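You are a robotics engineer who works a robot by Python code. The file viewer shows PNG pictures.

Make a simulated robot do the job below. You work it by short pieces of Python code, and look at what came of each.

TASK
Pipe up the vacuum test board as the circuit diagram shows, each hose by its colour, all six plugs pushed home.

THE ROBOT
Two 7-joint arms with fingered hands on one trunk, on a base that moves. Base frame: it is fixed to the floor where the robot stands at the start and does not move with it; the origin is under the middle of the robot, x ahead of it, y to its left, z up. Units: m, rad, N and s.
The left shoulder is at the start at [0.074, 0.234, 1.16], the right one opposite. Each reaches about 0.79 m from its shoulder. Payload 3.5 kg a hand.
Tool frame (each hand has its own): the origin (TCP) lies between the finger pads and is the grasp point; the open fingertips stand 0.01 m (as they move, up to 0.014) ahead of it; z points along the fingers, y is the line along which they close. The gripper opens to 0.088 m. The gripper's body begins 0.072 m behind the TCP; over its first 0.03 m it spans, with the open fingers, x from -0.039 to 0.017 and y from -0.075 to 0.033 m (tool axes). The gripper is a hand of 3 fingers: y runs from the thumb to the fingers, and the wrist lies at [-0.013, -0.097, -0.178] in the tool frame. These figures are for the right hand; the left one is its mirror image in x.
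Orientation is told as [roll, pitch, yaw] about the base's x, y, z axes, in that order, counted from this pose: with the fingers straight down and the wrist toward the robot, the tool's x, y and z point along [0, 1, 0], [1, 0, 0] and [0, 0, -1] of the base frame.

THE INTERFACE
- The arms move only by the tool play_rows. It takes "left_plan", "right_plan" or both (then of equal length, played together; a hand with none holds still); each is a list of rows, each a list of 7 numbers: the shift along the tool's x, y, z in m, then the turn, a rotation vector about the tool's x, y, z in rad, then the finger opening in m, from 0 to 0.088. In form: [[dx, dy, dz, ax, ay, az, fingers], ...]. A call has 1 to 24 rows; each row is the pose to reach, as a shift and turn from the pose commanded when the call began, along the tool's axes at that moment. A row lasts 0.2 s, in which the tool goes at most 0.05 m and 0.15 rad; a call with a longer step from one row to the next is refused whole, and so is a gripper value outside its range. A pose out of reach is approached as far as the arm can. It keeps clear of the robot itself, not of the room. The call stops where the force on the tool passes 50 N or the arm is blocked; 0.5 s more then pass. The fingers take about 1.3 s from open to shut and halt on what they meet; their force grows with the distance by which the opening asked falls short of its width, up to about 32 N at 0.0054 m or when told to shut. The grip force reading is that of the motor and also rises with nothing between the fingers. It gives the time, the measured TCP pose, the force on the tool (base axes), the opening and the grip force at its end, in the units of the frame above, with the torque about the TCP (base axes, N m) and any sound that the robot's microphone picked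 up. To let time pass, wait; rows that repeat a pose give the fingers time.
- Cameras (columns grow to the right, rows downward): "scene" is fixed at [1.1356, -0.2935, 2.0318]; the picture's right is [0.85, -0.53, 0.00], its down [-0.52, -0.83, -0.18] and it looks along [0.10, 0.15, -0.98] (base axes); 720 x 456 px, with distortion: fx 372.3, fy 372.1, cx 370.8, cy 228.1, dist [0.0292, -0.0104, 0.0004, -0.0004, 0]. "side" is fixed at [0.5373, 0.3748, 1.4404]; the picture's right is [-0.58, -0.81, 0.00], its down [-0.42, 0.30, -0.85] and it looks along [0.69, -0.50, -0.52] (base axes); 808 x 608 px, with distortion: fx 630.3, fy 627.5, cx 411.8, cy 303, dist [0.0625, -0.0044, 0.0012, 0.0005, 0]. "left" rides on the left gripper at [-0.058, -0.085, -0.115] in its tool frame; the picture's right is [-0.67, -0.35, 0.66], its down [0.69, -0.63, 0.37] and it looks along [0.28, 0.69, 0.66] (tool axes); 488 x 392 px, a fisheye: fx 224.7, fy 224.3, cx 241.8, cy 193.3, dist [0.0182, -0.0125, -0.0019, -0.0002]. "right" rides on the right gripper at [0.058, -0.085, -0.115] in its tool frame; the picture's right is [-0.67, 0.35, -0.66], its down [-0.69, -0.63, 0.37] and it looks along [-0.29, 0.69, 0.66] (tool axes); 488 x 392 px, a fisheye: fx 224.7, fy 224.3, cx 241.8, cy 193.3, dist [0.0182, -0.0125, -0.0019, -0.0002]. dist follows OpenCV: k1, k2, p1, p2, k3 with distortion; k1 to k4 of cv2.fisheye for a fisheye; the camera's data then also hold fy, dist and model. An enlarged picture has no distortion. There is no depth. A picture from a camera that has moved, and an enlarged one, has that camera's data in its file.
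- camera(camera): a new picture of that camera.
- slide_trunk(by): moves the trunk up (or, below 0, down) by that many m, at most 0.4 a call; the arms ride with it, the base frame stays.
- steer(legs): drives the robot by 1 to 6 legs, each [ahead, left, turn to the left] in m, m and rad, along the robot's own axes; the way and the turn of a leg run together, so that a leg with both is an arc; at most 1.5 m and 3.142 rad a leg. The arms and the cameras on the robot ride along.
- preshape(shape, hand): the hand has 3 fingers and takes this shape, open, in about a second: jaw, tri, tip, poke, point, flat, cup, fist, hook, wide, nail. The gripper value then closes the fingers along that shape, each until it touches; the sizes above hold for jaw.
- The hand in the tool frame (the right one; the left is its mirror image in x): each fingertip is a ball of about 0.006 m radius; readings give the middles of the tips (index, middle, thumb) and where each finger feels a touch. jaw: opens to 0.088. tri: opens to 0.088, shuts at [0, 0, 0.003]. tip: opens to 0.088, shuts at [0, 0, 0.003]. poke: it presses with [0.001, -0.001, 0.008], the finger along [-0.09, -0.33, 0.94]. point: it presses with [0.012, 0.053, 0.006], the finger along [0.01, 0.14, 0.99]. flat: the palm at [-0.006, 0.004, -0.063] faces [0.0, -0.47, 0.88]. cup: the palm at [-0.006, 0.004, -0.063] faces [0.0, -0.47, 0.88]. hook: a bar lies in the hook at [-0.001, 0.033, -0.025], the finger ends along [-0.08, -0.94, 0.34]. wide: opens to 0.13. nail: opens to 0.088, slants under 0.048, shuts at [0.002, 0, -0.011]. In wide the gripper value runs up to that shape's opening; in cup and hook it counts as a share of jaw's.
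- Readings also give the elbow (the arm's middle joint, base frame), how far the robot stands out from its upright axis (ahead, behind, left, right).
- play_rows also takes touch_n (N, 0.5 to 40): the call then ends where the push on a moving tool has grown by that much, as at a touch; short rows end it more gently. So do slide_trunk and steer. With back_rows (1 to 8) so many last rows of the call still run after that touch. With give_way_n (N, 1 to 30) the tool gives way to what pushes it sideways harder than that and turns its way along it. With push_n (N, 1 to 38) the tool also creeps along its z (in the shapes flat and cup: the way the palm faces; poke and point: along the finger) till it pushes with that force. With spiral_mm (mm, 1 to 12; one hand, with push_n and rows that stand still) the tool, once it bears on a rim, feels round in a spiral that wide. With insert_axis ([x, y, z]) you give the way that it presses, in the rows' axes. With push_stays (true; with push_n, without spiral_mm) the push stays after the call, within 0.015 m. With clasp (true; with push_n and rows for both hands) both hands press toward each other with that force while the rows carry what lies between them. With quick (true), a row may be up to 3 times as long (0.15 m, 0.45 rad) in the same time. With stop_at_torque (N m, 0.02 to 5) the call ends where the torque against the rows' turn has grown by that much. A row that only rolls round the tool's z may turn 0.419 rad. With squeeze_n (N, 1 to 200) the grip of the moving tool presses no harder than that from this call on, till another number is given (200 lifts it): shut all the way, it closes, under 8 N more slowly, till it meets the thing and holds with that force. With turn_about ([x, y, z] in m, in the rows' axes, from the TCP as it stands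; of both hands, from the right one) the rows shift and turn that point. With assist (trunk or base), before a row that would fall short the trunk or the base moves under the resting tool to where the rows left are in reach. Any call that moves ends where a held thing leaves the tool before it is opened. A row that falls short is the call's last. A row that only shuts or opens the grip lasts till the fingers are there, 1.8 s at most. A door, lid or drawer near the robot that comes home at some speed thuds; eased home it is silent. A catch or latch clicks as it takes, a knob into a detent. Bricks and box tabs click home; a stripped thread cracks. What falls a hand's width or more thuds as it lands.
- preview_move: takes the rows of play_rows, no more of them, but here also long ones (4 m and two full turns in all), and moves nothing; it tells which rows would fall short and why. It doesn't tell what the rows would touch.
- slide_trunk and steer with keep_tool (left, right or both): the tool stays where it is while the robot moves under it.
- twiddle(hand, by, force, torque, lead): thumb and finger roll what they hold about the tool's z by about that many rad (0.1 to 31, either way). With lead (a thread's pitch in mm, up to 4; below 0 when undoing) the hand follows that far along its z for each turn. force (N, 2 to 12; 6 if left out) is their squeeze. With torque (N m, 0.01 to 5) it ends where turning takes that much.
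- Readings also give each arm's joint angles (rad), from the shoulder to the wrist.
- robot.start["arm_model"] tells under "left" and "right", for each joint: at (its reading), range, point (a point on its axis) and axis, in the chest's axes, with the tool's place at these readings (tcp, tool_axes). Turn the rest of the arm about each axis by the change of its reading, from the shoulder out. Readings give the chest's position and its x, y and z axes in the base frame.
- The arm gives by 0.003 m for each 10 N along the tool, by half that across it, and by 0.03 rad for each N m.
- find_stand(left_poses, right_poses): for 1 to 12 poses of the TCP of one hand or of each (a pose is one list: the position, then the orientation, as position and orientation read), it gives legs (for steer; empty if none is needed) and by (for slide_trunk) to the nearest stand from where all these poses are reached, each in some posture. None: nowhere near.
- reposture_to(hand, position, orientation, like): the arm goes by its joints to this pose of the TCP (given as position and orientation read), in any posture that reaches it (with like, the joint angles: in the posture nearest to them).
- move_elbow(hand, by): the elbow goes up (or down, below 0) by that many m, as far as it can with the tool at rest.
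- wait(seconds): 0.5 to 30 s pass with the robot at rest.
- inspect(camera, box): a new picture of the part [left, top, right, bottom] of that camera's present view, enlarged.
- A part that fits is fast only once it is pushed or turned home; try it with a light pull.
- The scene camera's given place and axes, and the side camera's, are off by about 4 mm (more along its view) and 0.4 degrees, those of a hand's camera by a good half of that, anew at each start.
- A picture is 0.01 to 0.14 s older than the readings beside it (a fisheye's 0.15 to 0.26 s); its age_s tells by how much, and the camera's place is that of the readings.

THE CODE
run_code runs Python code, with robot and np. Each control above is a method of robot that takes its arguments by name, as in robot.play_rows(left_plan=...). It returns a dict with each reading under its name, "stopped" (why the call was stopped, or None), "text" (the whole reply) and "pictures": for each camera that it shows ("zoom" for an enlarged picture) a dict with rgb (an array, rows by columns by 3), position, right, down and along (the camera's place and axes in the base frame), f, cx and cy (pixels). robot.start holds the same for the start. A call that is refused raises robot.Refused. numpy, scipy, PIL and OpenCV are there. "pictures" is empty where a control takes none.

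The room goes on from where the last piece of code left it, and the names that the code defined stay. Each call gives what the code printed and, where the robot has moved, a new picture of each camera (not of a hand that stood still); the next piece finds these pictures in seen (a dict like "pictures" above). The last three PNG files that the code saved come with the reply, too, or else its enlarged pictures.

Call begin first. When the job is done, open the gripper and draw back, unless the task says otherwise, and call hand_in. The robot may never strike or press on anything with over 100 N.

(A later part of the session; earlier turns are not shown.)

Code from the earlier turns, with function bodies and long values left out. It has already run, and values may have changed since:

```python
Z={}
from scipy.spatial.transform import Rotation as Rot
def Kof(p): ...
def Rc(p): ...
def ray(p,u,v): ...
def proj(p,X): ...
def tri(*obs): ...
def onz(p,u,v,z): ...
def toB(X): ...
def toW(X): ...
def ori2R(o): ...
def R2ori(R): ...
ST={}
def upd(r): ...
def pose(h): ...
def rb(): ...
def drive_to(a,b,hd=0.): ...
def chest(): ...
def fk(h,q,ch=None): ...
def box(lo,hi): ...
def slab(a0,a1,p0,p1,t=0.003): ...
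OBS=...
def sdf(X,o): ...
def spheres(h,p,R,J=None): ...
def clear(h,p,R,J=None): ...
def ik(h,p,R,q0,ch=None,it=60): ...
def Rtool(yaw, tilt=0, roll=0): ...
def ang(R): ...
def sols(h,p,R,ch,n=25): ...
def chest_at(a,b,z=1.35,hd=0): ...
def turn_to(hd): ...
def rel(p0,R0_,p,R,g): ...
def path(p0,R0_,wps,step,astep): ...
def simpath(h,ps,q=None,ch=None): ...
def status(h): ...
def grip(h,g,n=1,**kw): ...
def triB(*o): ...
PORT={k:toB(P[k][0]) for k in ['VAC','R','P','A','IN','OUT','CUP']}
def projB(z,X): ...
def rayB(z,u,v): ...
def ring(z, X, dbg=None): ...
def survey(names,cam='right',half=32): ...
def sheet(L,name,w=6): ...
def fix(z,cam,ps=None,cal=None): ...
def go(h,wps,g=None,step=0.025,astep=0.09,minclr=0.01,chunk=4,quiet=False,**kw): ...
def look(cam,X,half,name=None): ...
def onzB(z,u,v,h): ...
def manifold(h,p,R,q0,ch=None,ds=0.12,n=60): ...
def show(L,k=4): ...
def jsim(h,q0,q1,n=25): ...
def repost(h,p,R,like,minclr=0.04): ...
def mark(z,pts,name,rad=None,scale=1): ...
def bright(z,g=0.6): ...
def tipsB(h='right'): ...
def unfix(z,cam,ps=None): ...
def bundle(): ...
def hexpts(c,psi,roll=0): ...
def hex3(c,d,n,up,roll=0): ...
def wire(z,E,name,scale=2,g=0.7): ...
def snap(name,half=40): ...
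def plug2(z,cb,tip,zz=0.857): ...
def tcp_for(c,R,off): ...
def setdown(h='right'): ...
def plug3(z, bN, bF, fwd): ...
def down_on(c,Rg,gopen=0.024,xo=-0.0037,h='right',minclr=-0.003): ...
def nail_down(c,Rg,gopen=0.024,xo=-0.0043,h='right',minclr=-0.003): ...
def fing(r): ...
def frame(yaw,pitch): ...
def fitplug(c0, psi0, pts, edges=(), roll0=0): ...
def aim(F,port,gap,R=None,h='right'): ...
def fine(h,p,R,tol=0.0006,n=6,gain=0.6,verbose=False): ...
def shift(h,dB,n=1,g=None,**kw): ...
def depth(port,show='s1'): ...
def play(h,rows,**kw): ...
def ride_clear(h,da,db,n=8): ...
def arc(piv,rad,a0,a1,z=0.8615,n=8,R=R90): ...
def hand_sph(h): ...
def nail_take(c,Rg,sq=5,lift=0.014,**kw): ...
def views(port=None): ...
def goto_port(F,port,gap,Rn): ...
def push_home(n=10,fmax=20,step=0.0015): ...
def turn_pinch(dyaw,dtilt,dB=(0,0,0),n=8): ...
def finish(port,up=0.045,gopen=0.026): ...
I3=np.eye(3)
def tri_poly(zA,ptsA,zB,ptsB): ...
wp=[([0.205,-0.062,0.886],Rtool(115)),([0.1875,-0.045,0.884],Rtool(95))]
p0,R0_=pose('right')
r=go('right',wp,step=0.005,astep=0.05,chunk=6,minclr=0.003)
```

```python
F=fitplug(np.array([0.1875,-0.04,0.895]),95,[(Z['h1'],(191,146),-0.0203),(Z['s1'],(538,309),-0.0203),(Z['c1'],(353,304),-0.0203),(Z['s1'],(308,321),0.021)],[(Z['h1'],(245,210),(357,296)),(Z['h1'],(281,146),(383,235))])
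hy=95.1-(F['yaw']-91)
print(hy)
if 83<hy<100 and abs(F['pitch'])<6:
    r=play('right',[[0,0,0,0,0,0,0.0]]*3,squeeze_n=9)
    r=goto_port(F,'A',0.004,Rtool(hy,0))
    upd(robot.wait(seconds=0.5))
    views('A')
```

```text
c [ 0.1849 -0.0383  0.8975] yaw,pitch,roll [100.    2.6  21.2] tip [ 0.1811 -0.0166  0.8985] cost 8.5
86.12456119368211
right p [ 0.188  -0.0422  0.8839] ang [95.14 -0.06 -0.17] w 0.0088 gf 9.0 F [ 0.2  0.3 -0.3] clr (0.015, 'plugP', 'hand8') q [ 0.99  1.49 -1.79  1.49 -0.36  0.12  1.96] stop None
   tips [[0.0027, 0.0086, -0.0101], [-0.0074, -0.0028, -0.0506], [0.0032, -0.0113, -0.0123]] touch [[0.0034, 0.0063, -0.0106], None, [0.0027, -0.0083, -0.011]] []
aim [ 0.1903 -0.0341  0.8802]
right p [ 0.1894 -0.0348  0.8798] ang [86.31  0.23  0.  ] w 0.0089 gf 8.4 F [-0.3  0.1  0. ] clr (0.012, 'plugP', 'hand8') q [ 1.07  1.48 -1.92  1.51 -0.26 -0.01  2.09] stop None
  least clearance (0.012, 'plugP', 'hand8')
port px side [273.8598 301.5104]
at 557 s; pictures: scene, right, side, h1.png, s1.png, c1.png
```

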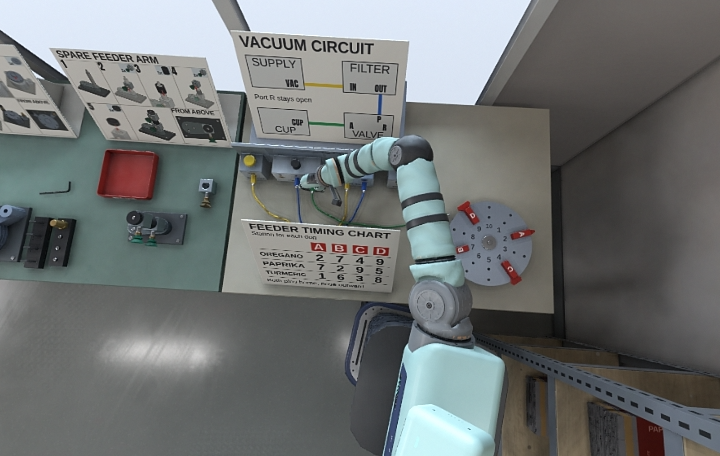

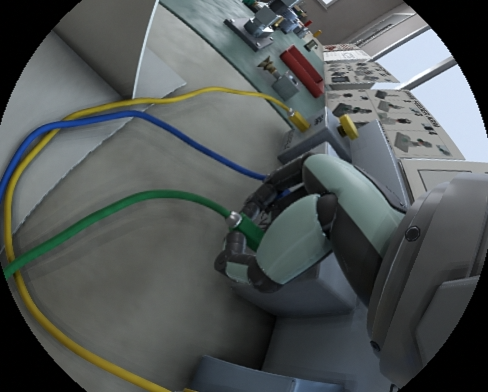

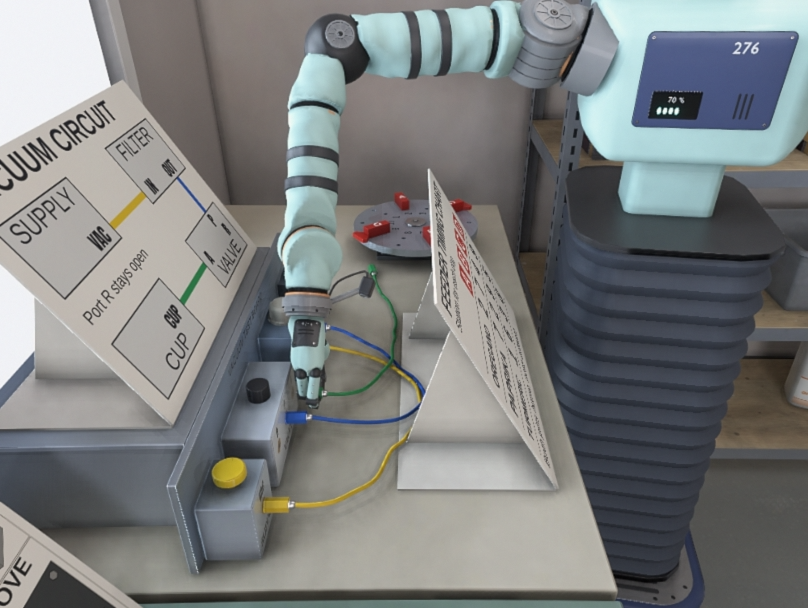

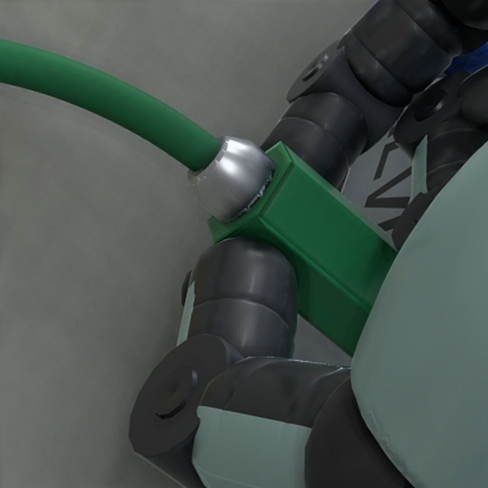

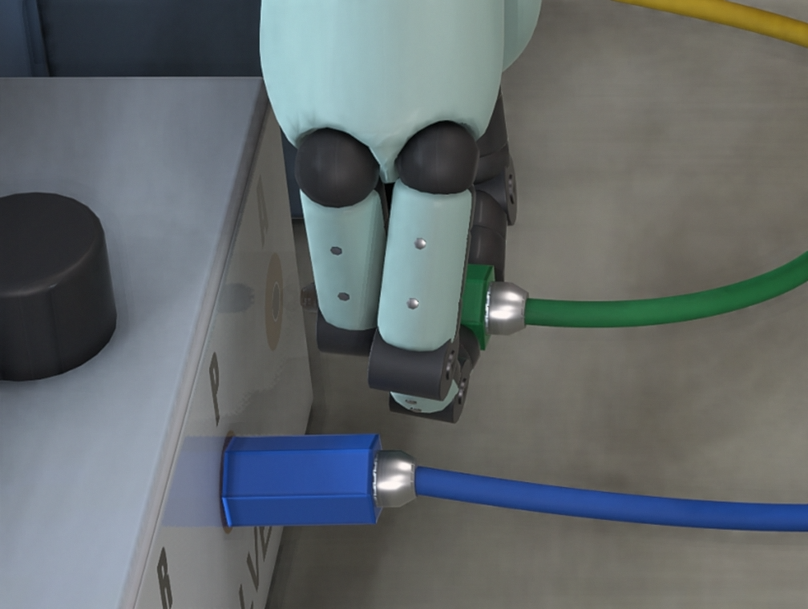

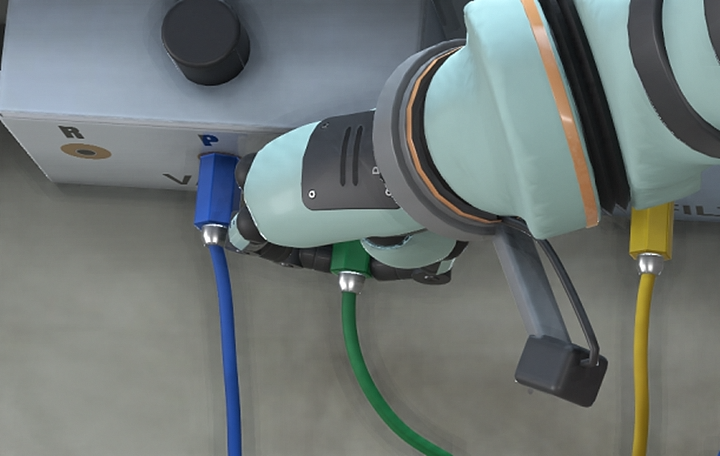

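```python
F=fitplug(np.array([0.1875,-0.03,0.895]),88,[(Z['h1'],(208,157),-0.0203),(Z['s1'],(526,311),-0.0203),(Z['c1'],(349,292),-0.0203),(Z['s1'],(301,297),0.021)],[(Z['h1'],(260,219),(369,307)),(Z['h1'],(296,157),(396,250))])
print(PORT['A']-F['tip'])
```

```text
c [ 0.1882 -0.0293  0.8942] yaw,pitch,roll [89.2  1.8 19. ] tip [ 0.1885 -0.0073  0.8948] cost 12.5
[-0.001   0.0035 -0.0001]
at 557 s; pictures: none, as the robot has not moved
```

```python
r=turn_pinch(2.5,0,dB=(0,0,0.0002),n=4)
r=shift('right',[0,0.013,0],13,touch_n=4)
upd(robot.wait(seconds=0.5));status('right')
views('A');depth('A','s0')
```

```text
right p [ 0.1905 -0.0351  0.8805] ang [88.49  0.23  0.23] w 0.0089 gf 8.8 F [ 0.5 -0.2  0. ] clr (0.013, 'plugP', 'hand8') q [ 1.05  1.48 -1.89  1.5  -0.29  0.02  2.06] stop None
   tips [[0.0032, 0.0089, -0.0114], [-0.0074, -0.0028, -0.0506], [0.0026, -0.0111, -0.011]] touch [[0.0031, 0.0057, -0.0109], None, [0.003, -0.0083, -0.0115]] []
right p [ 0.1899 -0.0263  0.8806] ang [88.49  0.23  0.23] w 0.0089 gf 8.9 F [ 0.2 -2.   0. ] clr (0.007, 'valve', 'hand8') q [ 1.02  1.48 -1.85  1.47 -0.29  0.06  2.04] stop stopped in row 13 (right hand): the force on the tool changed by as much as was asked; the commanded pose now lies on the row's line, as far along as the tool got
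   tips [[0.0032, 0.0089, -0.0114], [-0.0074, -0.0028, -0.0506], [0.0026, -0.0111, -0.011]] touch [[0.003, 0.0062, -0.011], None, [0.0027, -0.0077, -0.0112]] ["stopped in row 13 (right hand): the force on the tool changed by as much as was asked; the commanded pose now lies on the row's line, as far along as the tool got"]
right p [ 0.1899 -0.0263  0.8807] ang [88.49  0.23  0.23] w 0.0089 gf 8.7 F [ 0.4 -1.8 -0.4] clr (0.007, 'valve', 'hand8') q [ 1.02  1.48 -1.85  1.47 -0.29  0.06  2.04] stop None
port px side [320.6598 308.5104]
port px [294.1887 309.049 ] home cone-back px [504.1864 308.9856] hex back [460.4419 308.9988]
at 561 s; pictures: scene, right, side, s1.png, c1.png, s0.png
```

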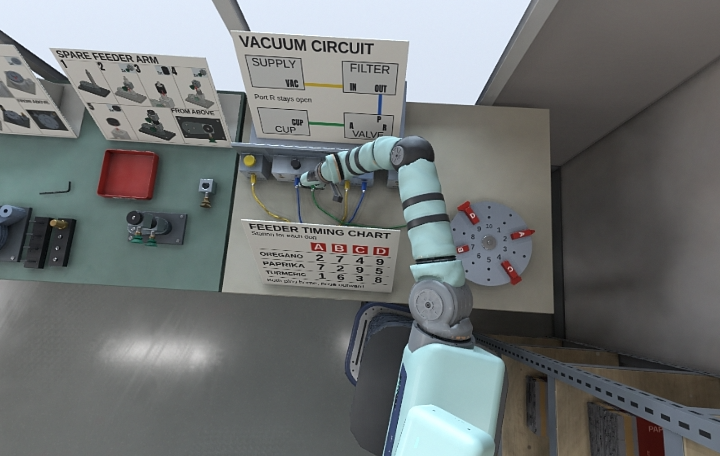

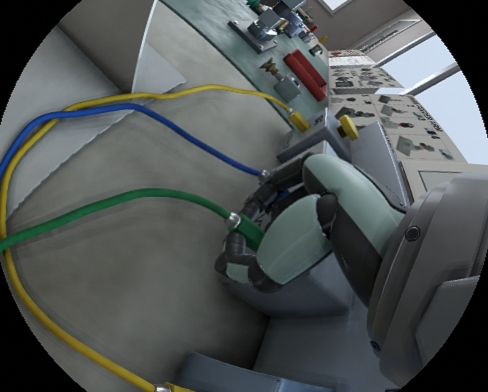

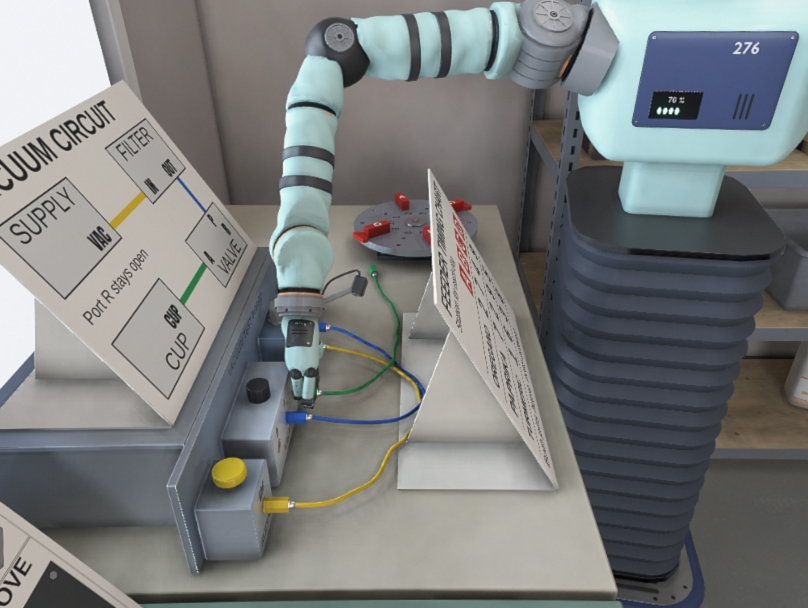

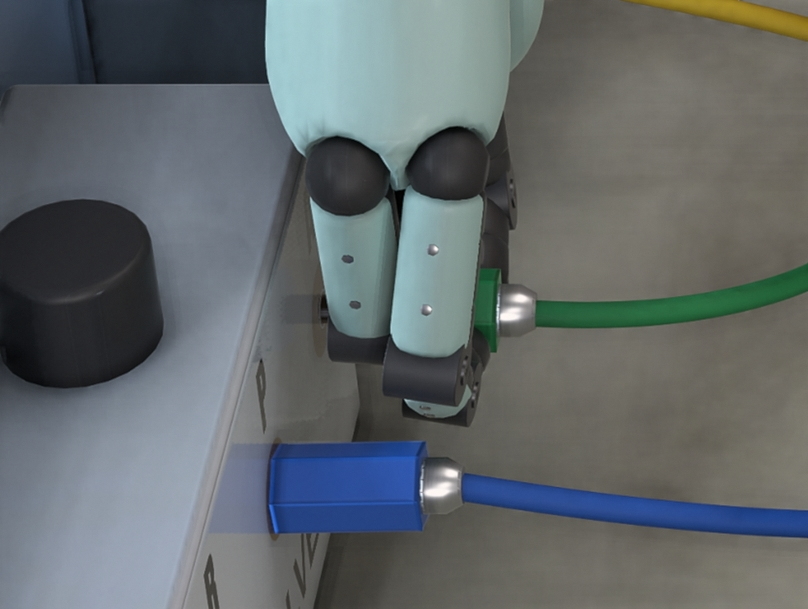

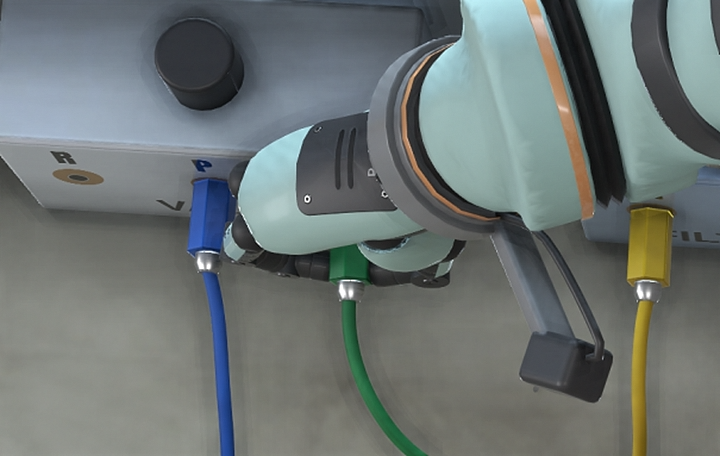

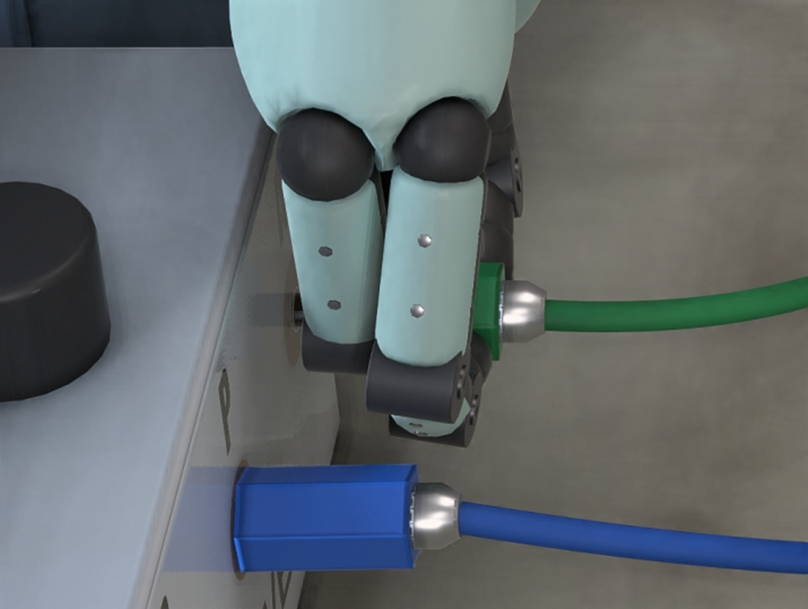

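```python
r=shift('right',[0,0.001,0],1)
r=play('right',[[0,0,0,0,0,0,0.0]]*3,squeeze_n=18)
r=turn_pinch(5,-5.5,dB=(0,0.0005,0.0003))
upd(robot.wait(seconds=0.5)); status('right')
if ST['right_gripper_width']>0.0068:
    r=push_home(n=9)
views('A');depth('A','s0')
```

```text
right p [ 0.1882 -0.0254  0.8799] ang [88.49  0.23  0.23] w 0.0089 gf 9.1 F [ 0.7 -2.2 -0.8] clr (0.006, 'valve', 'hand8') q [ 1.02  1.48 -1.85  1.46 -0.29  0.06  2.03] stop None
   tips [[0.0032, 0.0089, -0.0114], [-0.0074, -0.0028, -0.0506], [0.0026, -0.0111, -0.011]] touch [[0.0037, 0.0064, -0.011], None, [0.0032, -0.0073, -0.0107]] []
right p [ 0.1878 -0.0256  0.8798] ang [88.49  0.23  0.23] w 0.0082 gf 17.8 F [-1.  -2.1 -0.6] clr (0.007, 'valve', 'hand8') q [ 1.02  1.48 -1.85  1.46 -0.29  0.06  2.03] stop None
   tips [[0.0032, 0.0089, -0.0114], [-0.007, -0.002, -0.0487], [0.0031, -0.0124, -0.0117]] touch [[0.0031, 0.0062, -0.0114], None, [0.0031, -0.0078, -0.0115]] []
right p [ 0.1887 -0.0243  0.8791] ang [93.53 -5.5   0.52] w 0.0079 gf 18.1 F [ 0.3 -2.3 -1.9] clr (0.011, 'plugP', 'hand8') q [ 1.07  1.48 -1.92  1.49 -0.33  0.    1.99] stop None
   tips [[0.0032, 0.0089, -0.0114], [-0.0067, -0.0018, -0.0497], [0.0038, -0.0118, -0.0117]] touch [[0.0033, 0.0064, -0.0111], None, [0.0038, -0.0077, -0.0117]] []
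right p [ 0.1888 -0.0243  0.8792] ang [93.53 -5.61  0.52] w 0.0079 gf 18.6 F [ 0.9 -3.3 -0.3] clr (0.011, 'plugP', 'hand8') q [ 1.07  1.48 -1.92  1.49 -0.33  0.    1.99] stop None
0 [ 0.1887 -0.0238  0.879 ] [-0.1 -5.4 -1.3] T [ 0.01 -0.    0.  ] w 0.0079 [[0.0028, 0.006, -0.0113], None, [0.0033, -0.0069, -0.011]] [] None
1 [ 0.1883 -0.0237  0.879 ] [ 1.5 -7.3 -1.7] T [ 0.04  0.02 -0.03] w 0.0071 [[0.0024, 0.006, -0.0116], None, [0.0034, -0.0082, -0.0114]] [] None
2 [ 0.189  -0.0237  0.8803] [ 1.  -8.5 -1.3] T [ 0.07  0.01 -0.05] w 0.0071 [[0.0028, 0.0062, -0.0108], None, [0.0044, -0.0082, -0.011]] [] None
3 [ 0.1899 -0.0227  0.8807] [  0.9 -10.9  -1.1] T [ 0.1  -0.    0.02] w 0.0071 [[0.0028, 0.0056, -0.0109], None, [0.0036, -0.0077, -0.0116]] [] None
4 [ 0.1892 -0.0214  0.8806] [  0.3 -12.7  -2.1] T [ 0.14  0.   -0.02] w 0.0071 [[0.003, 0.0057, -0.0111], None, [0.0037, -0.0083, -0.0111]] [] None
5 [ 0.1882 -0.0189  0.8816] [  1.4 -10.9  -1.8] T [0.13 0.03 0.01] w 0.0074 [[0.0034, 0.0062, -0.0109], None, [0.0048, -0.0076, -0.0115]] ['heard: snap'] None
port px side [349.3598 308.5104]
port px [294.1887 309.049 ] home cone-back px [504.1864 308.9856] hex back [460.4419 308.9988]
at 569 s; pictures: scene, right, side, s1.png, c1.png, s0.png
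```

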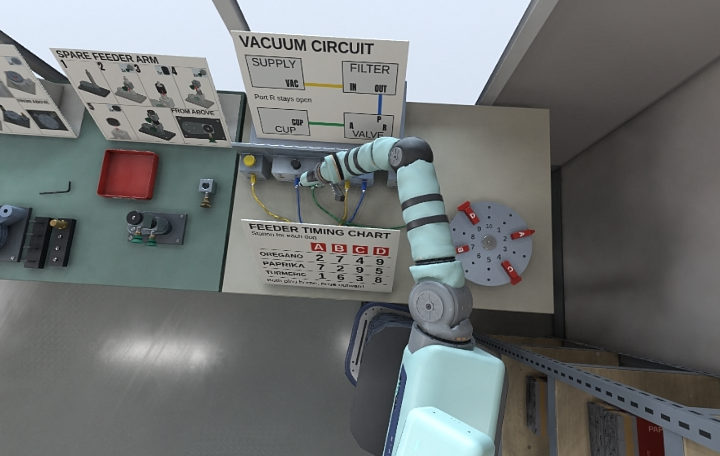

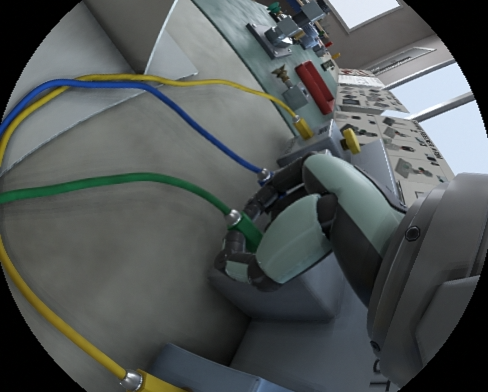

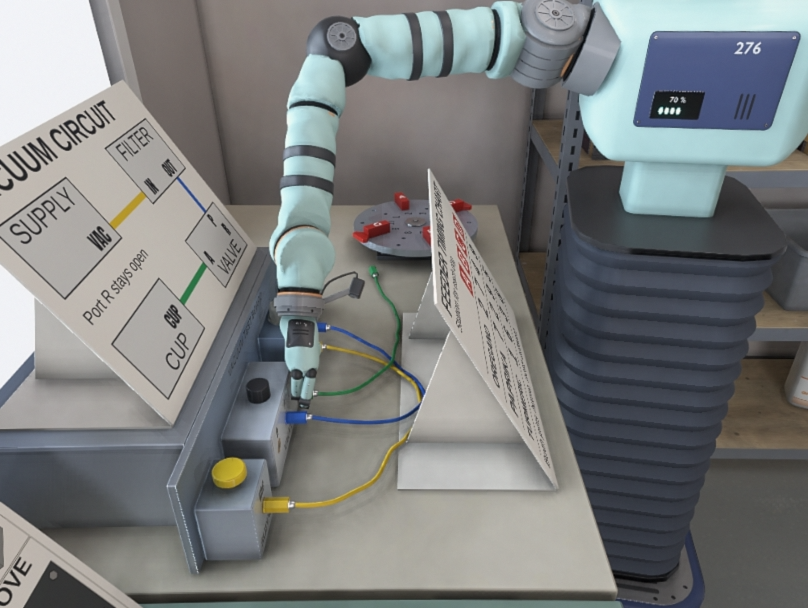

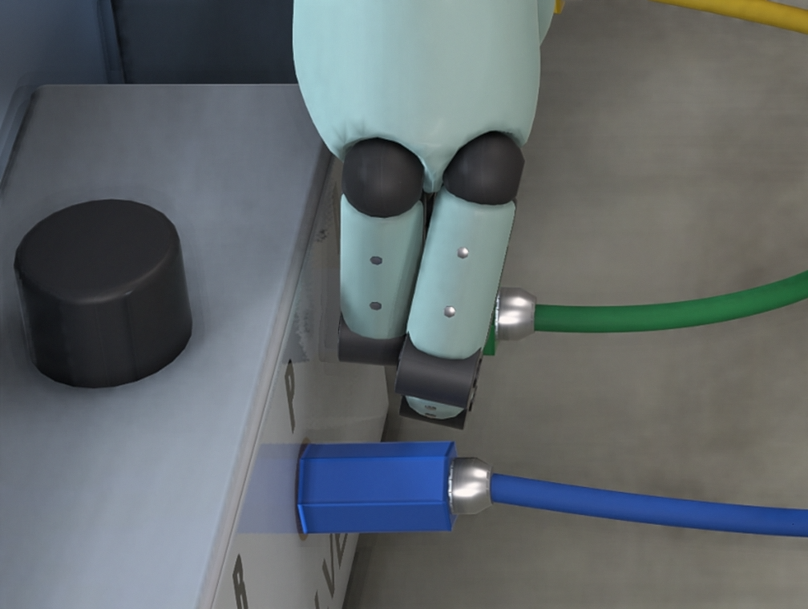

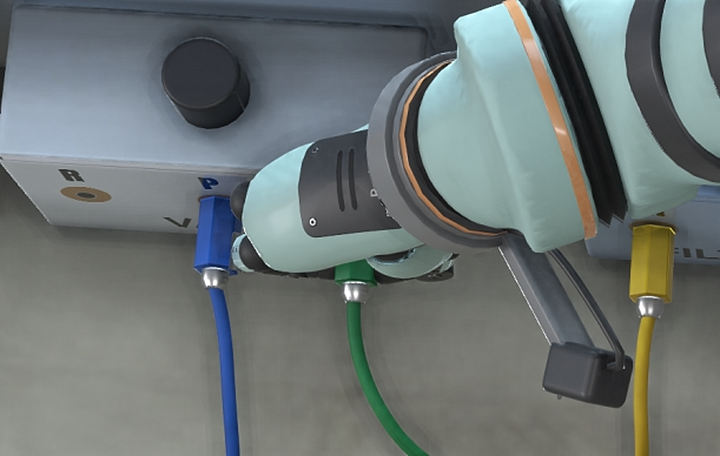

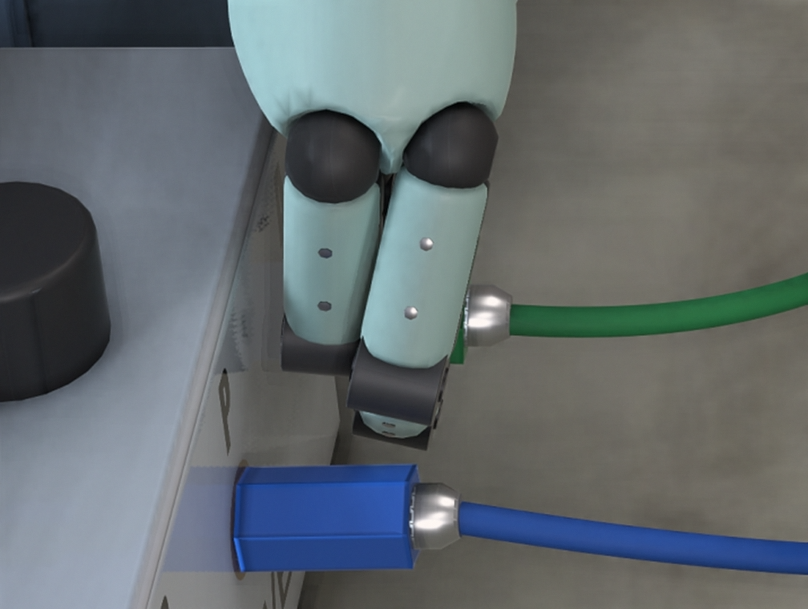

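```python
r=push_home(n=2,fmax=15)
depth('A','s2')
finish('A',gopen=0.021)
```

```text
0 [ 0.1888 -0.0183  0.8807] [ -0.4 -11.8  -1.7] T [ 0.13 -0.02  0.  ] w 0.0074 [[0.0033, 0.0057, -0.0109], None, [0.0037, -0.008, -0.0113]] [] None
1 [ 0.1884 -0.0181  0.8811] [  0.9 -12.8  -1.4] T [ 0.1  -0.   -0.03] w 0.0074 [[0.0032, 0.0061, -0.0108], None, [0.0041, -0.008, -0.011]] [] None
port px [294.1887 309.049 ] home cone-back px [504.1864 308.9856] hex back [460.4419 308.9988]
[ 0.1884 -0.0198  0.8804] [ 0.7 -5.4 -0.7] []
[ 0.1887 -0.0202  0.8799] [ 0.2 -3.2  1.2] []
[ 0.1907 -0.0216  0.8802] [-0.3  0.3  1. ] []
[ 0.1893 -0.0212  0.8816] [ 1.3  1.9 -0.3] []
[ 0.1897 -0.0229  0.8802] [1.3 6.3 1.2] []
port px [294.1887 309.049 ] home cone-back px [504.1864 308.9856] hex back [460.4419 308.9988]
[ 0.1901 -0.0215  0.8797] [2.4 1.4 0.6] []
right p [ 0.1879 -0.0215  0.8802] ang [93.59 -5.5   0.34] w 0.0215 gf 0.0 F [ 0.1  0.6 -0.1] clr (0.009, 'valve', 'hand9') q [ 1.07  1.48 -1.91  1.48 -0.33  0.01  1.98] stop None
   tips [[0.0027, 0.0168, -0.0099], [-0.0069, -0.0025, -0.041], [0.001, -0.0167, -0.0112]] touch None []
right p [ 0.1887 -0.0346  0.8835] ang [93.59 -5.61  0.34] w 0.0215 gf 0.1 F [0.1 0.3 0.1] clr (0.015, 'plugP', 'hand8') q [ 1.13  1.48 -1.98  1.53 -0.3  -0.04  2.  ] stop None
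   tips [[0.0027, 0.0168, -0.0099], [-0.0072, -0.0028, -0.0394], [0.001, -0.0167, -0.0112]] touch None []
right p [ 0.1887 -0.0459  0.9283] ang [90.15  0.23  0.17] w 0.0215 gf 0.0 F [-0.8 -0.3 -0.5] clr (0.047, 'k2', 'hand8') q [ 1.38  1.56 -2.19  1.63 -0.22  0.04  2.03] stop None
  least clearance (0.047, 'k2', 'hand8')
port px [294.1887 309.049 ] home cone-back px [504.1864 308.9856] hex back [460.4419 308.9988]
at 581 s; pictures: scene, right, side, s2.png, s0.png, s1.png
```

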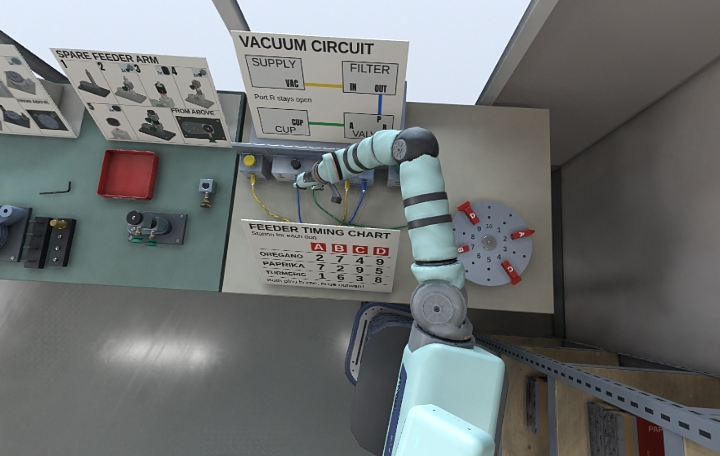

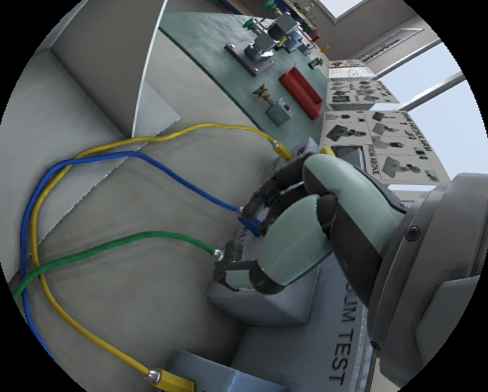

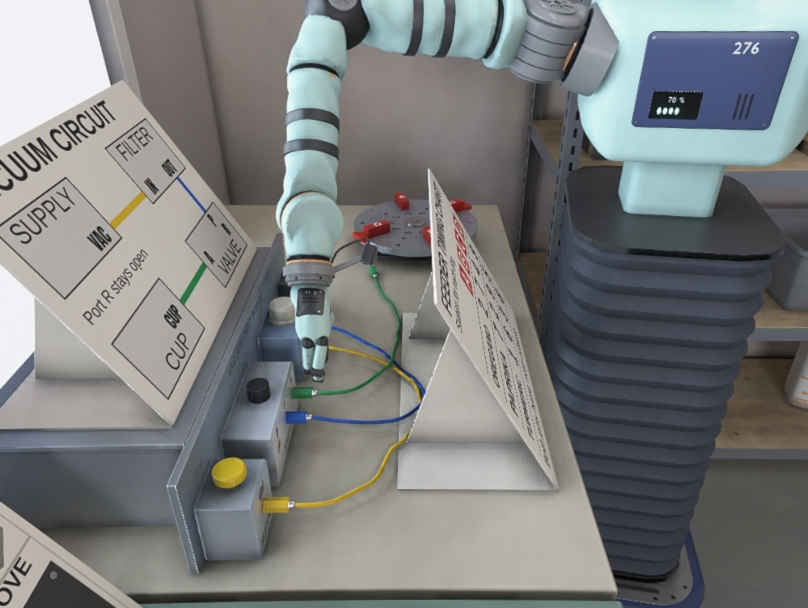

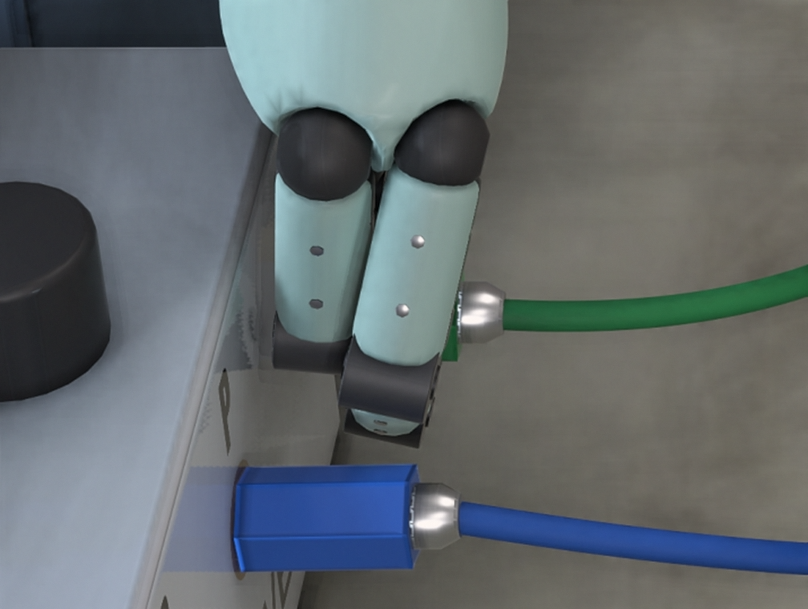

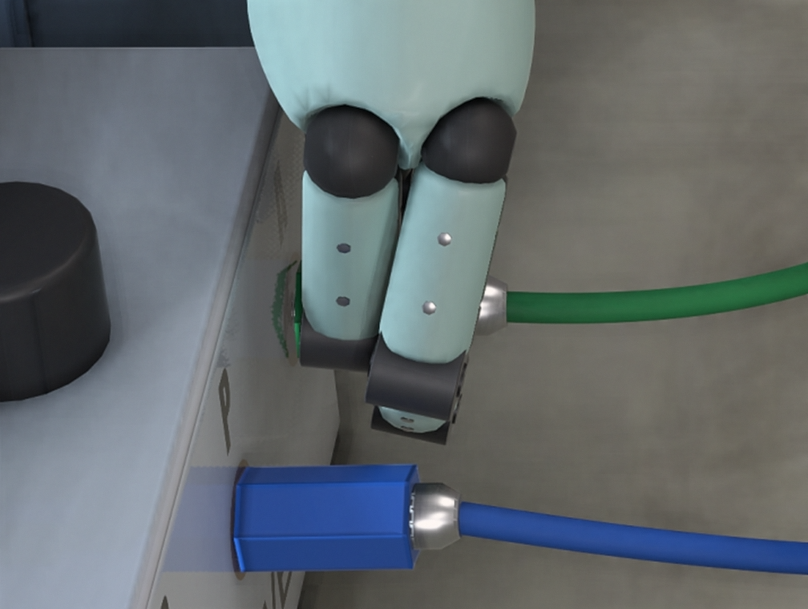

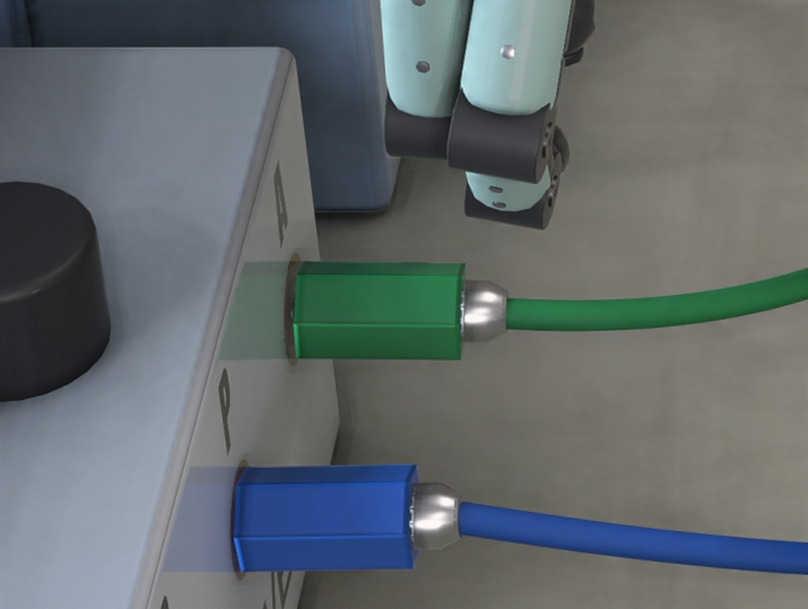

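```python
OBS['plugA']=(PORT['A']+[0,-0.018,0],I3,np.array([0.008,0.018,0.008]))
wp=[([0.25,-0.06,0.945],Rtool(100)),([0.40,-0.07,0.945],Rtool(115)),([0.52,-0.07,0.93],Rtool(115))]
p0,R0_=pose('right');print(simpath('right',path(p0,R0_,wp,0.02,0.06)))
r=go('right',wp,step=0.02,chunk=5)
upd(robot.wait(seconds=0.5))
look('side',[0.61,-0.09,0.86],40,'s1');look('scene',[0.6,-0.09,0.857],35,'c1');look('right',[0.6,-0.09,0.857],60,'h1')
```

```text
((0.053, 'k3', 'hand9'), 0, array([ 0.88,  2.11, -2.3 ,  1.92,  0.39,  0.72,  0.16]))
right p [ 0.5224 -0.0704  0.9313] ang [114.96  -0.29   0.17] w 0.0215 gf 0.2 F [-0.   0.6 -0.3] clr (0.081, 'cup', 'hand8') q [ 0.81  2.11 -2.25  1.92  0.42  0.73  0.12] stop None
  least clearance (0.054, 'k3', 'hand9')
at 587 s; pictures: scene, right, side, s1.png, c1.png, h1.png
```

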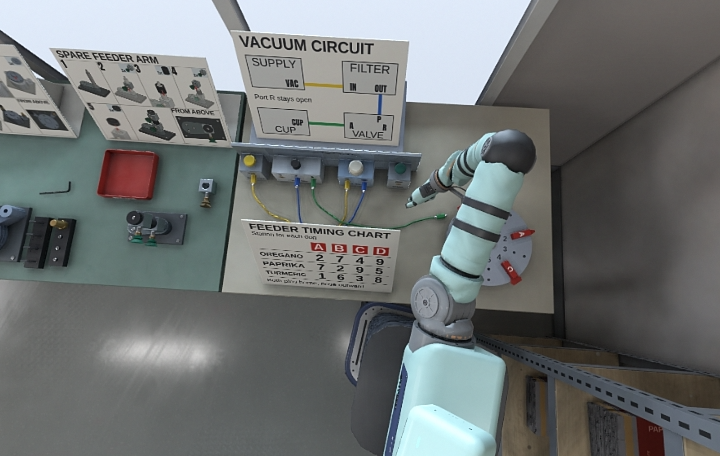

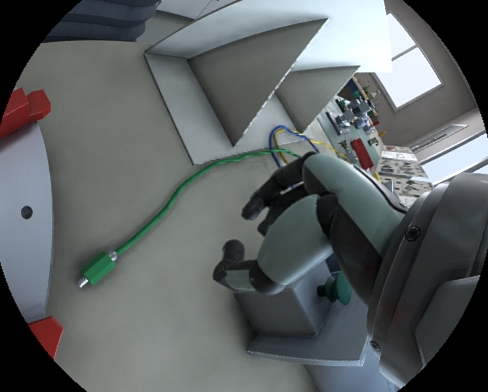

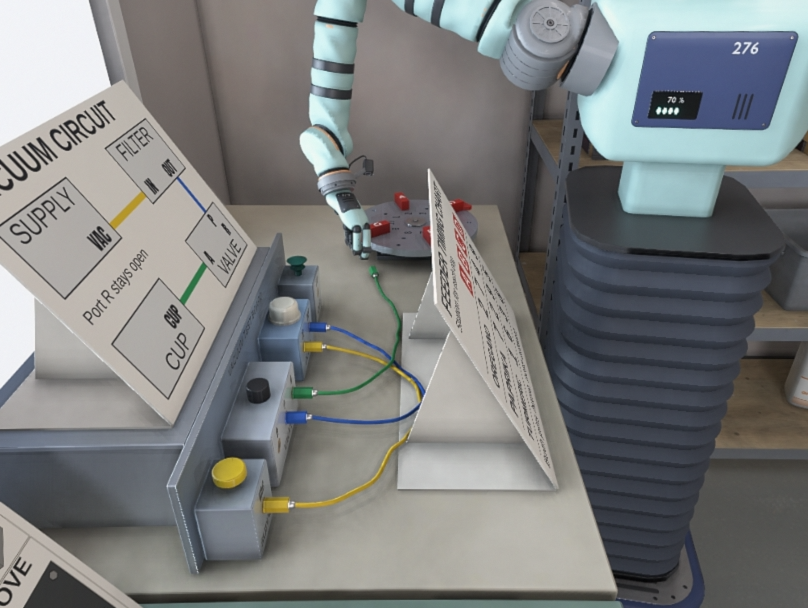

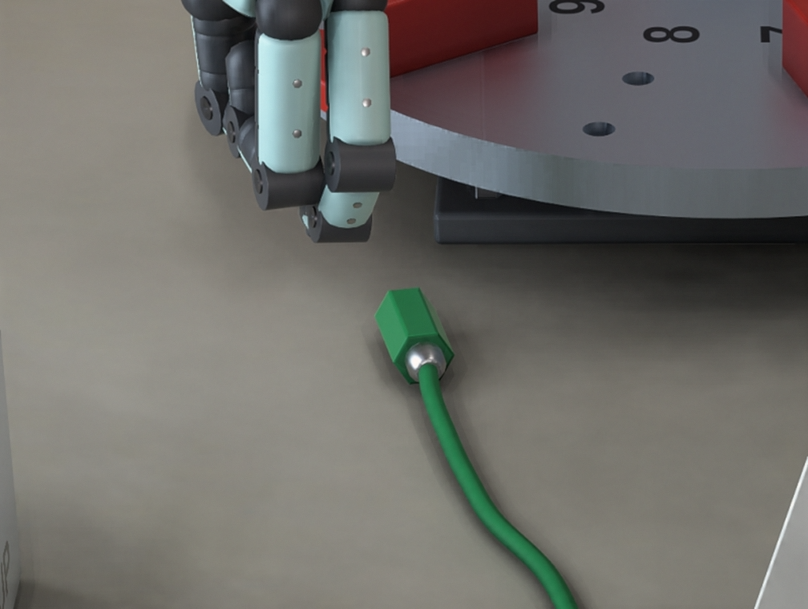

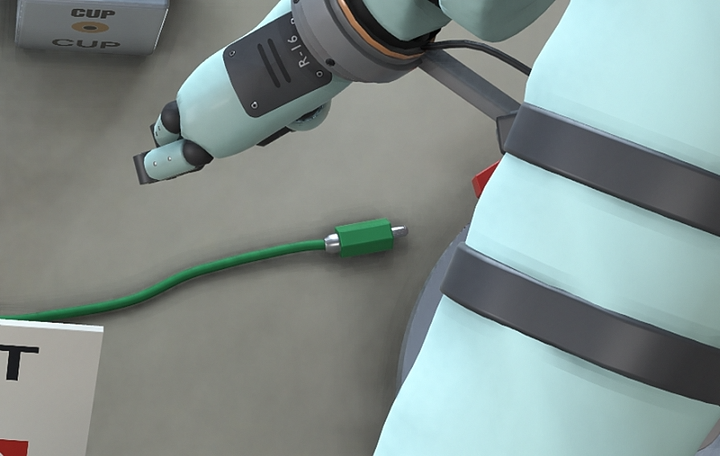

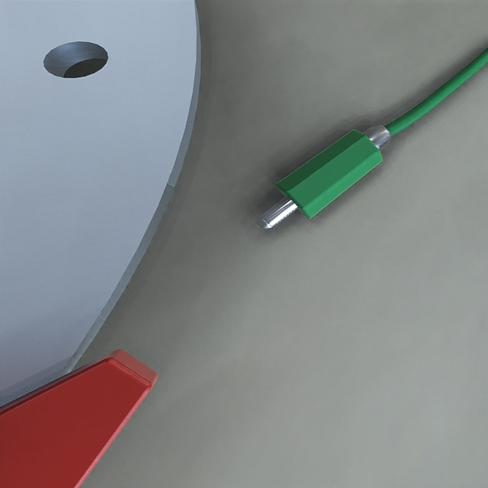

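```python
c,psi=plug2(Z['c1'],(326,244),(409,230))
c2,psi2=plug2(Z['h1'],(388,130),(263,226))
print('rim',[np.round(onzB(Z['h1'],*uv,0.887),3) for uv in[(196,50),(185,135),(150,235),(100,330)]],'dogD',onzB(Z['h1'],150,375,0.89))
OBS.pop('disc',None)
for k in range(12):
    OBS['disc%d'%k]=(np.array([0.755,-0.167,0.87]),Rot.from_euler('z',15*k,degrees=True).as_matrix(),np.array([0.127,0.0168,0.02]))
OBS['dogs']=(np.array([0.755,-0.167,0.89]),I3,np.array([0.10,0.115,0.018]))
OBS['dogD']=(np.array([0.675,-0.072,0.892]),I3,np.array([0.028,0.03,0.016]))
OBS['dogB']=(np.array([0.655,-0.205,0.892]),I3,np.array([0.05,0.025,0.016]))
cc=(c+c2)/2;psi=(psi+psi2)/2
Rg=Rtool(psi);pg=tcp_for(cc,Rg,[-0.0045,-0.0005,-0.011])
wp=[([0.55,-0.075,0.92],Rtool(70)),([0.58,-0.085,0.90],Rtool(30)),([pg[0],pg[1],0.88],Rg)]
p0,R0_=pose('right');w=simpath('right',path(p0,R0_,wp+[(pg,Rg)],0.015,0.08));print(w)
if w[0][0]>0.006 and w[1]==0:
    r=go('right',wp,g=0.024,step=0.015,astep=0.07,chunk=5)
    upd(robot.wait(seconds=0.5))
    look('right',cc,42,'h1');look('side',cc+[0,0,0.02],50,'s1')
```

```text
len 0.041789220123112314 c [ 0.6002 -0.0916  0.857 ] psi 13.290156881457394
len 0.04245175317673183 c [ 0.5986 -0.0924  0.857 ] psi 14.631657734660019
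rim [array([ 0.618, -0.139,  0.887]), array([ 0.627, -0.117,  0.887]), array([ 0.638, -0.097,  0.887]), array([ 0.649, -0.083,  0.887])] dogD [ 0.6452 -0.0698  0.89  ]
((0.017, 'disc11', 'hand9'), 0, array([ 0.65,  1.58, -2.49,  2.2 ,  2.26,  1.53, -0.31]))
right p [ 0.5935 -0.0926  0.8803] ang [13.83  0.11  0.17] w 0.0237 gf 0.1 F [-0.3  0.4  0.4] clr (0.037, 'disc11', 'hand9') q [ 0.43  1.8  -2.21  2.32  2.25  1.42 -0.42] stop None
  least clearance (0.037, 'disc11', 'hand9')
at 595 s; pictures: scene, right, side, h1.png, s1.png
```

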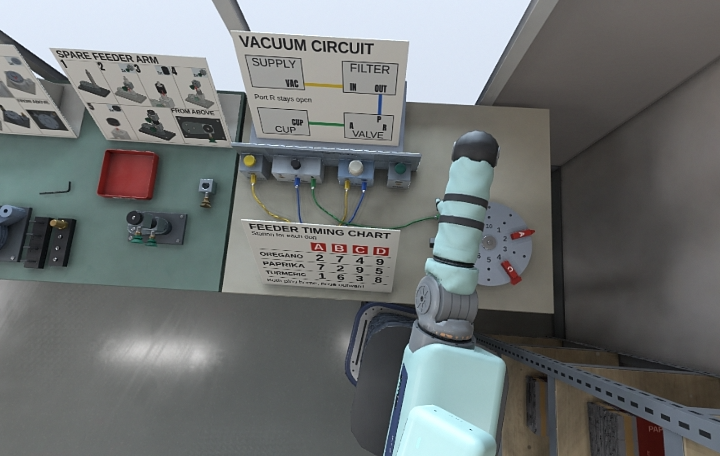

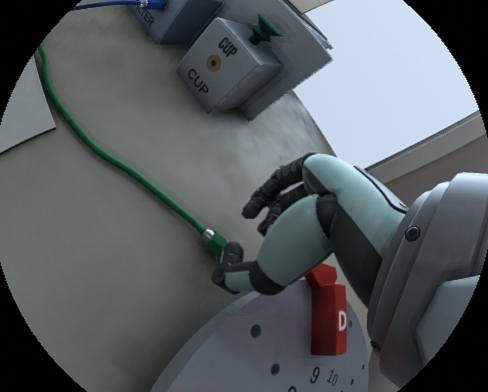

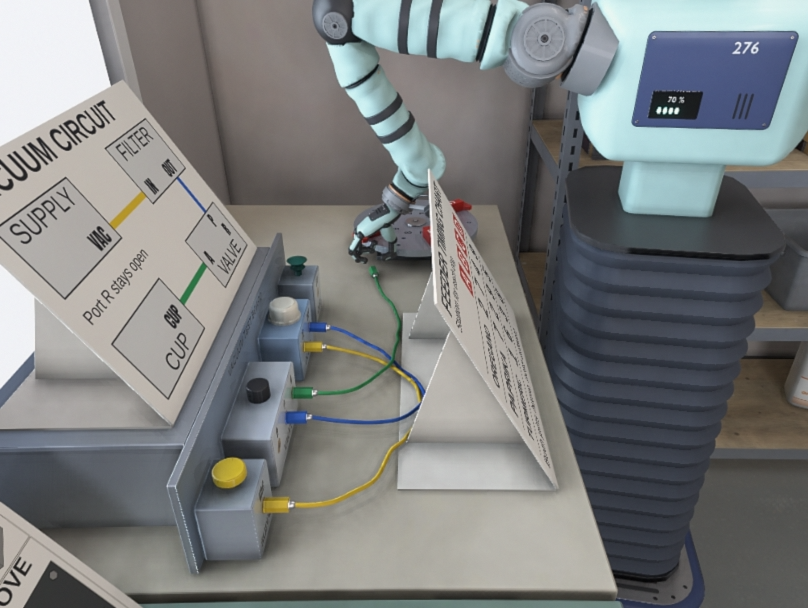

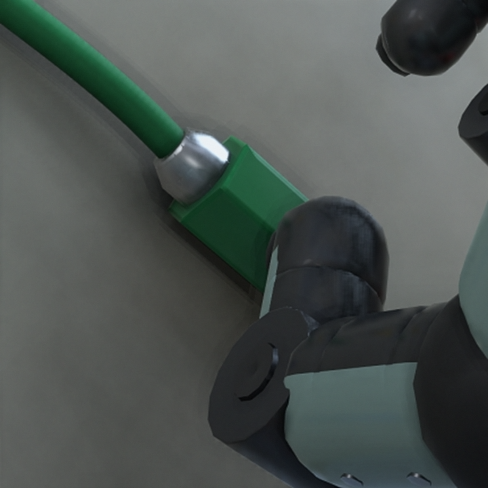

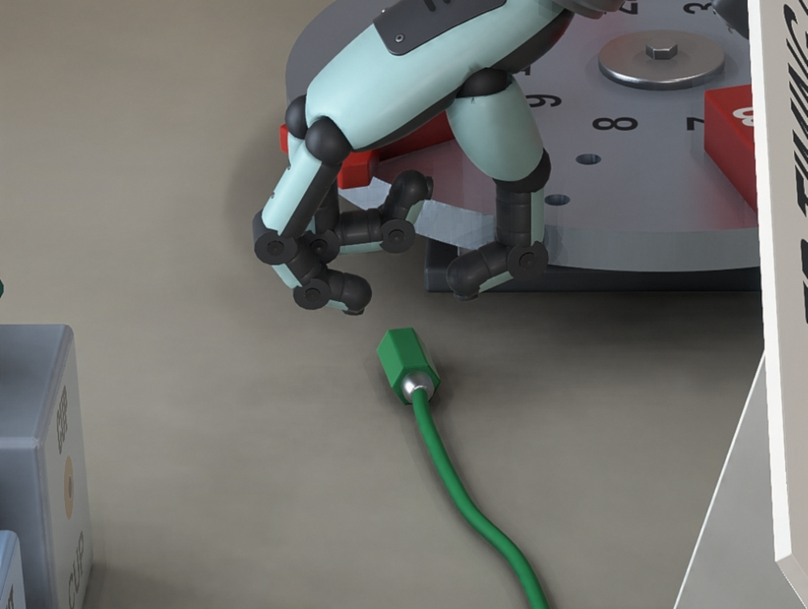

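```python
for k in range(12):
    o=OBS['disc%d'%k];OBS['disc%d'%k]=(np.array([0.742,-0.167,0.87]),o[1],o[2])
c1_,psi1=plug3(Z['h1'],(247,144),(222,184),(306,198))
c3,psi3=plug3(Z['s1'],(399,366),(424,365),(390,329))
cc2=(c1_+cc)/2
if np.linalg.norm(c1_-cc)<0.004:
    r=nail_take(cc2,Rtool(14),xo=-0.0045,minclr=0.001)
```

```text
[ 0.6014 -0.0901  0.857 ] 13.572422722917096 0.007489681078987567
[ 0.5997 -0.0918  0.857 ] 9.457003164119433 0.007901328042747931
right p [ 0.5965 -0.0917  0.8565] ang [13.83  0.11  0.17] w 0.0237 gf 0.1 F [-0.3 -0.3 -1.5] clr (0.009, 'disc11', 'hand9') q [ 0.41  1.7  -2.2   2.24  2.26  1.45 -0.39] stop None
STOPPED stopped in row 10 (right hand): the force on the tool changed by as much as was asked; the commanded pose now lies on the row's line, as far along as the tool got
right p [ 0.5959 -0.0908  0.8459] ang [13.83 -0.06 -0.23] w 0.025 gf 0.1 F [0.  0.  0.8] clr (0.004, 'disc11', 'hand9') q [ 0.39  1.66 -2.19  2.21  2.26  1.47 -0.38] stop stopped in row 10 (right hand): the force on the tool changed by as much as was asked; the commanded pose now lies on the row's line, as far along as the tool got
aim [ 0.5959 -0.0917  0.846 ]
right p [ 0.5961 -0.0911  0.8455] ang [13.83 -0.06 -0.34] w 0.0254 gf 0.2 F [0.4 0.5 4. ] clr (0.003, 'disc11', 'hand9') q [ 0.39  1.65 -2.19  2.2   2.26  1.48 -0.38] stop None
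   tips [[0.002, 0.0178, -0.0113], [-0.0072, -0.0028, -0.0394], [0.0014, -0.0187, -0.0121]] touch [[0.0054, 0.0145, -0.0044], None, [-0.0003, -0.0171, -0.0056]] []
right p [ 0.597  -0.0917  0.8441] ang [13.83 -0.06 -0.23] w 0.0144 gf 4.9 F [-0.2 -0.   1.7] clr (0.002, 'disc11', 'hand9') q [ 0.39  1.65 -2.18  2.2   2.27  1.47 -0.38] stop None
   tips [[0.0016, 0.011, -0.0105], [-0.0068, -0.0025, -0.0428], [0.0015, -0.0138, -0.0127]] touch [[0.0039, 0.0088, -0.0106], None, [0.0011, -0.0102, -0.0117]] []
right p [ 0.595  -0.091   0.8577] ang [13.83 -0.06 -0.23] w 0.0122 gf 5.2 F [ 0.6 -0.3 -1.1] clr (0.011, 'disc11', 'hand9') q [ 0.4   1.7  -2.19  2.24  2.26  1.46 -0.4 ] stop None
  least clearance (0.011, 'disc11', 'hand9')
   w 0.0122 tips [0.0026, 0.0103, -0.0119] [0.0023, -0.013, -0.0119] touch [[0.0032, 0.0068, -0.0131], None, [0.0029, -0.0084, -0.0128]] t 603.0
right p [ 0.595  -0.0909  0.8576] ang [13.83 -0.06 -0.23] w 0.0122 gf 5.0 F [-0.7 -0.1 -0.3] clr (0.011, 'disc11', 'hand9') q [ 0.4   1.7  -2.18  2.24  2.26  1.46 -0.4 ] stop None
   tips [[0.0026, 0.0103, -0.0119], [-0.007, -0.0016, -0.047], [0.0023, -0.013, -0.0119]] touch [[0.003, 0.0072, -0.0136], None, [0.003, -0.0082, -0.0133]] []
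at 607 s; pictures: scene, right, side, h0.png, h1.png, s1.png
```

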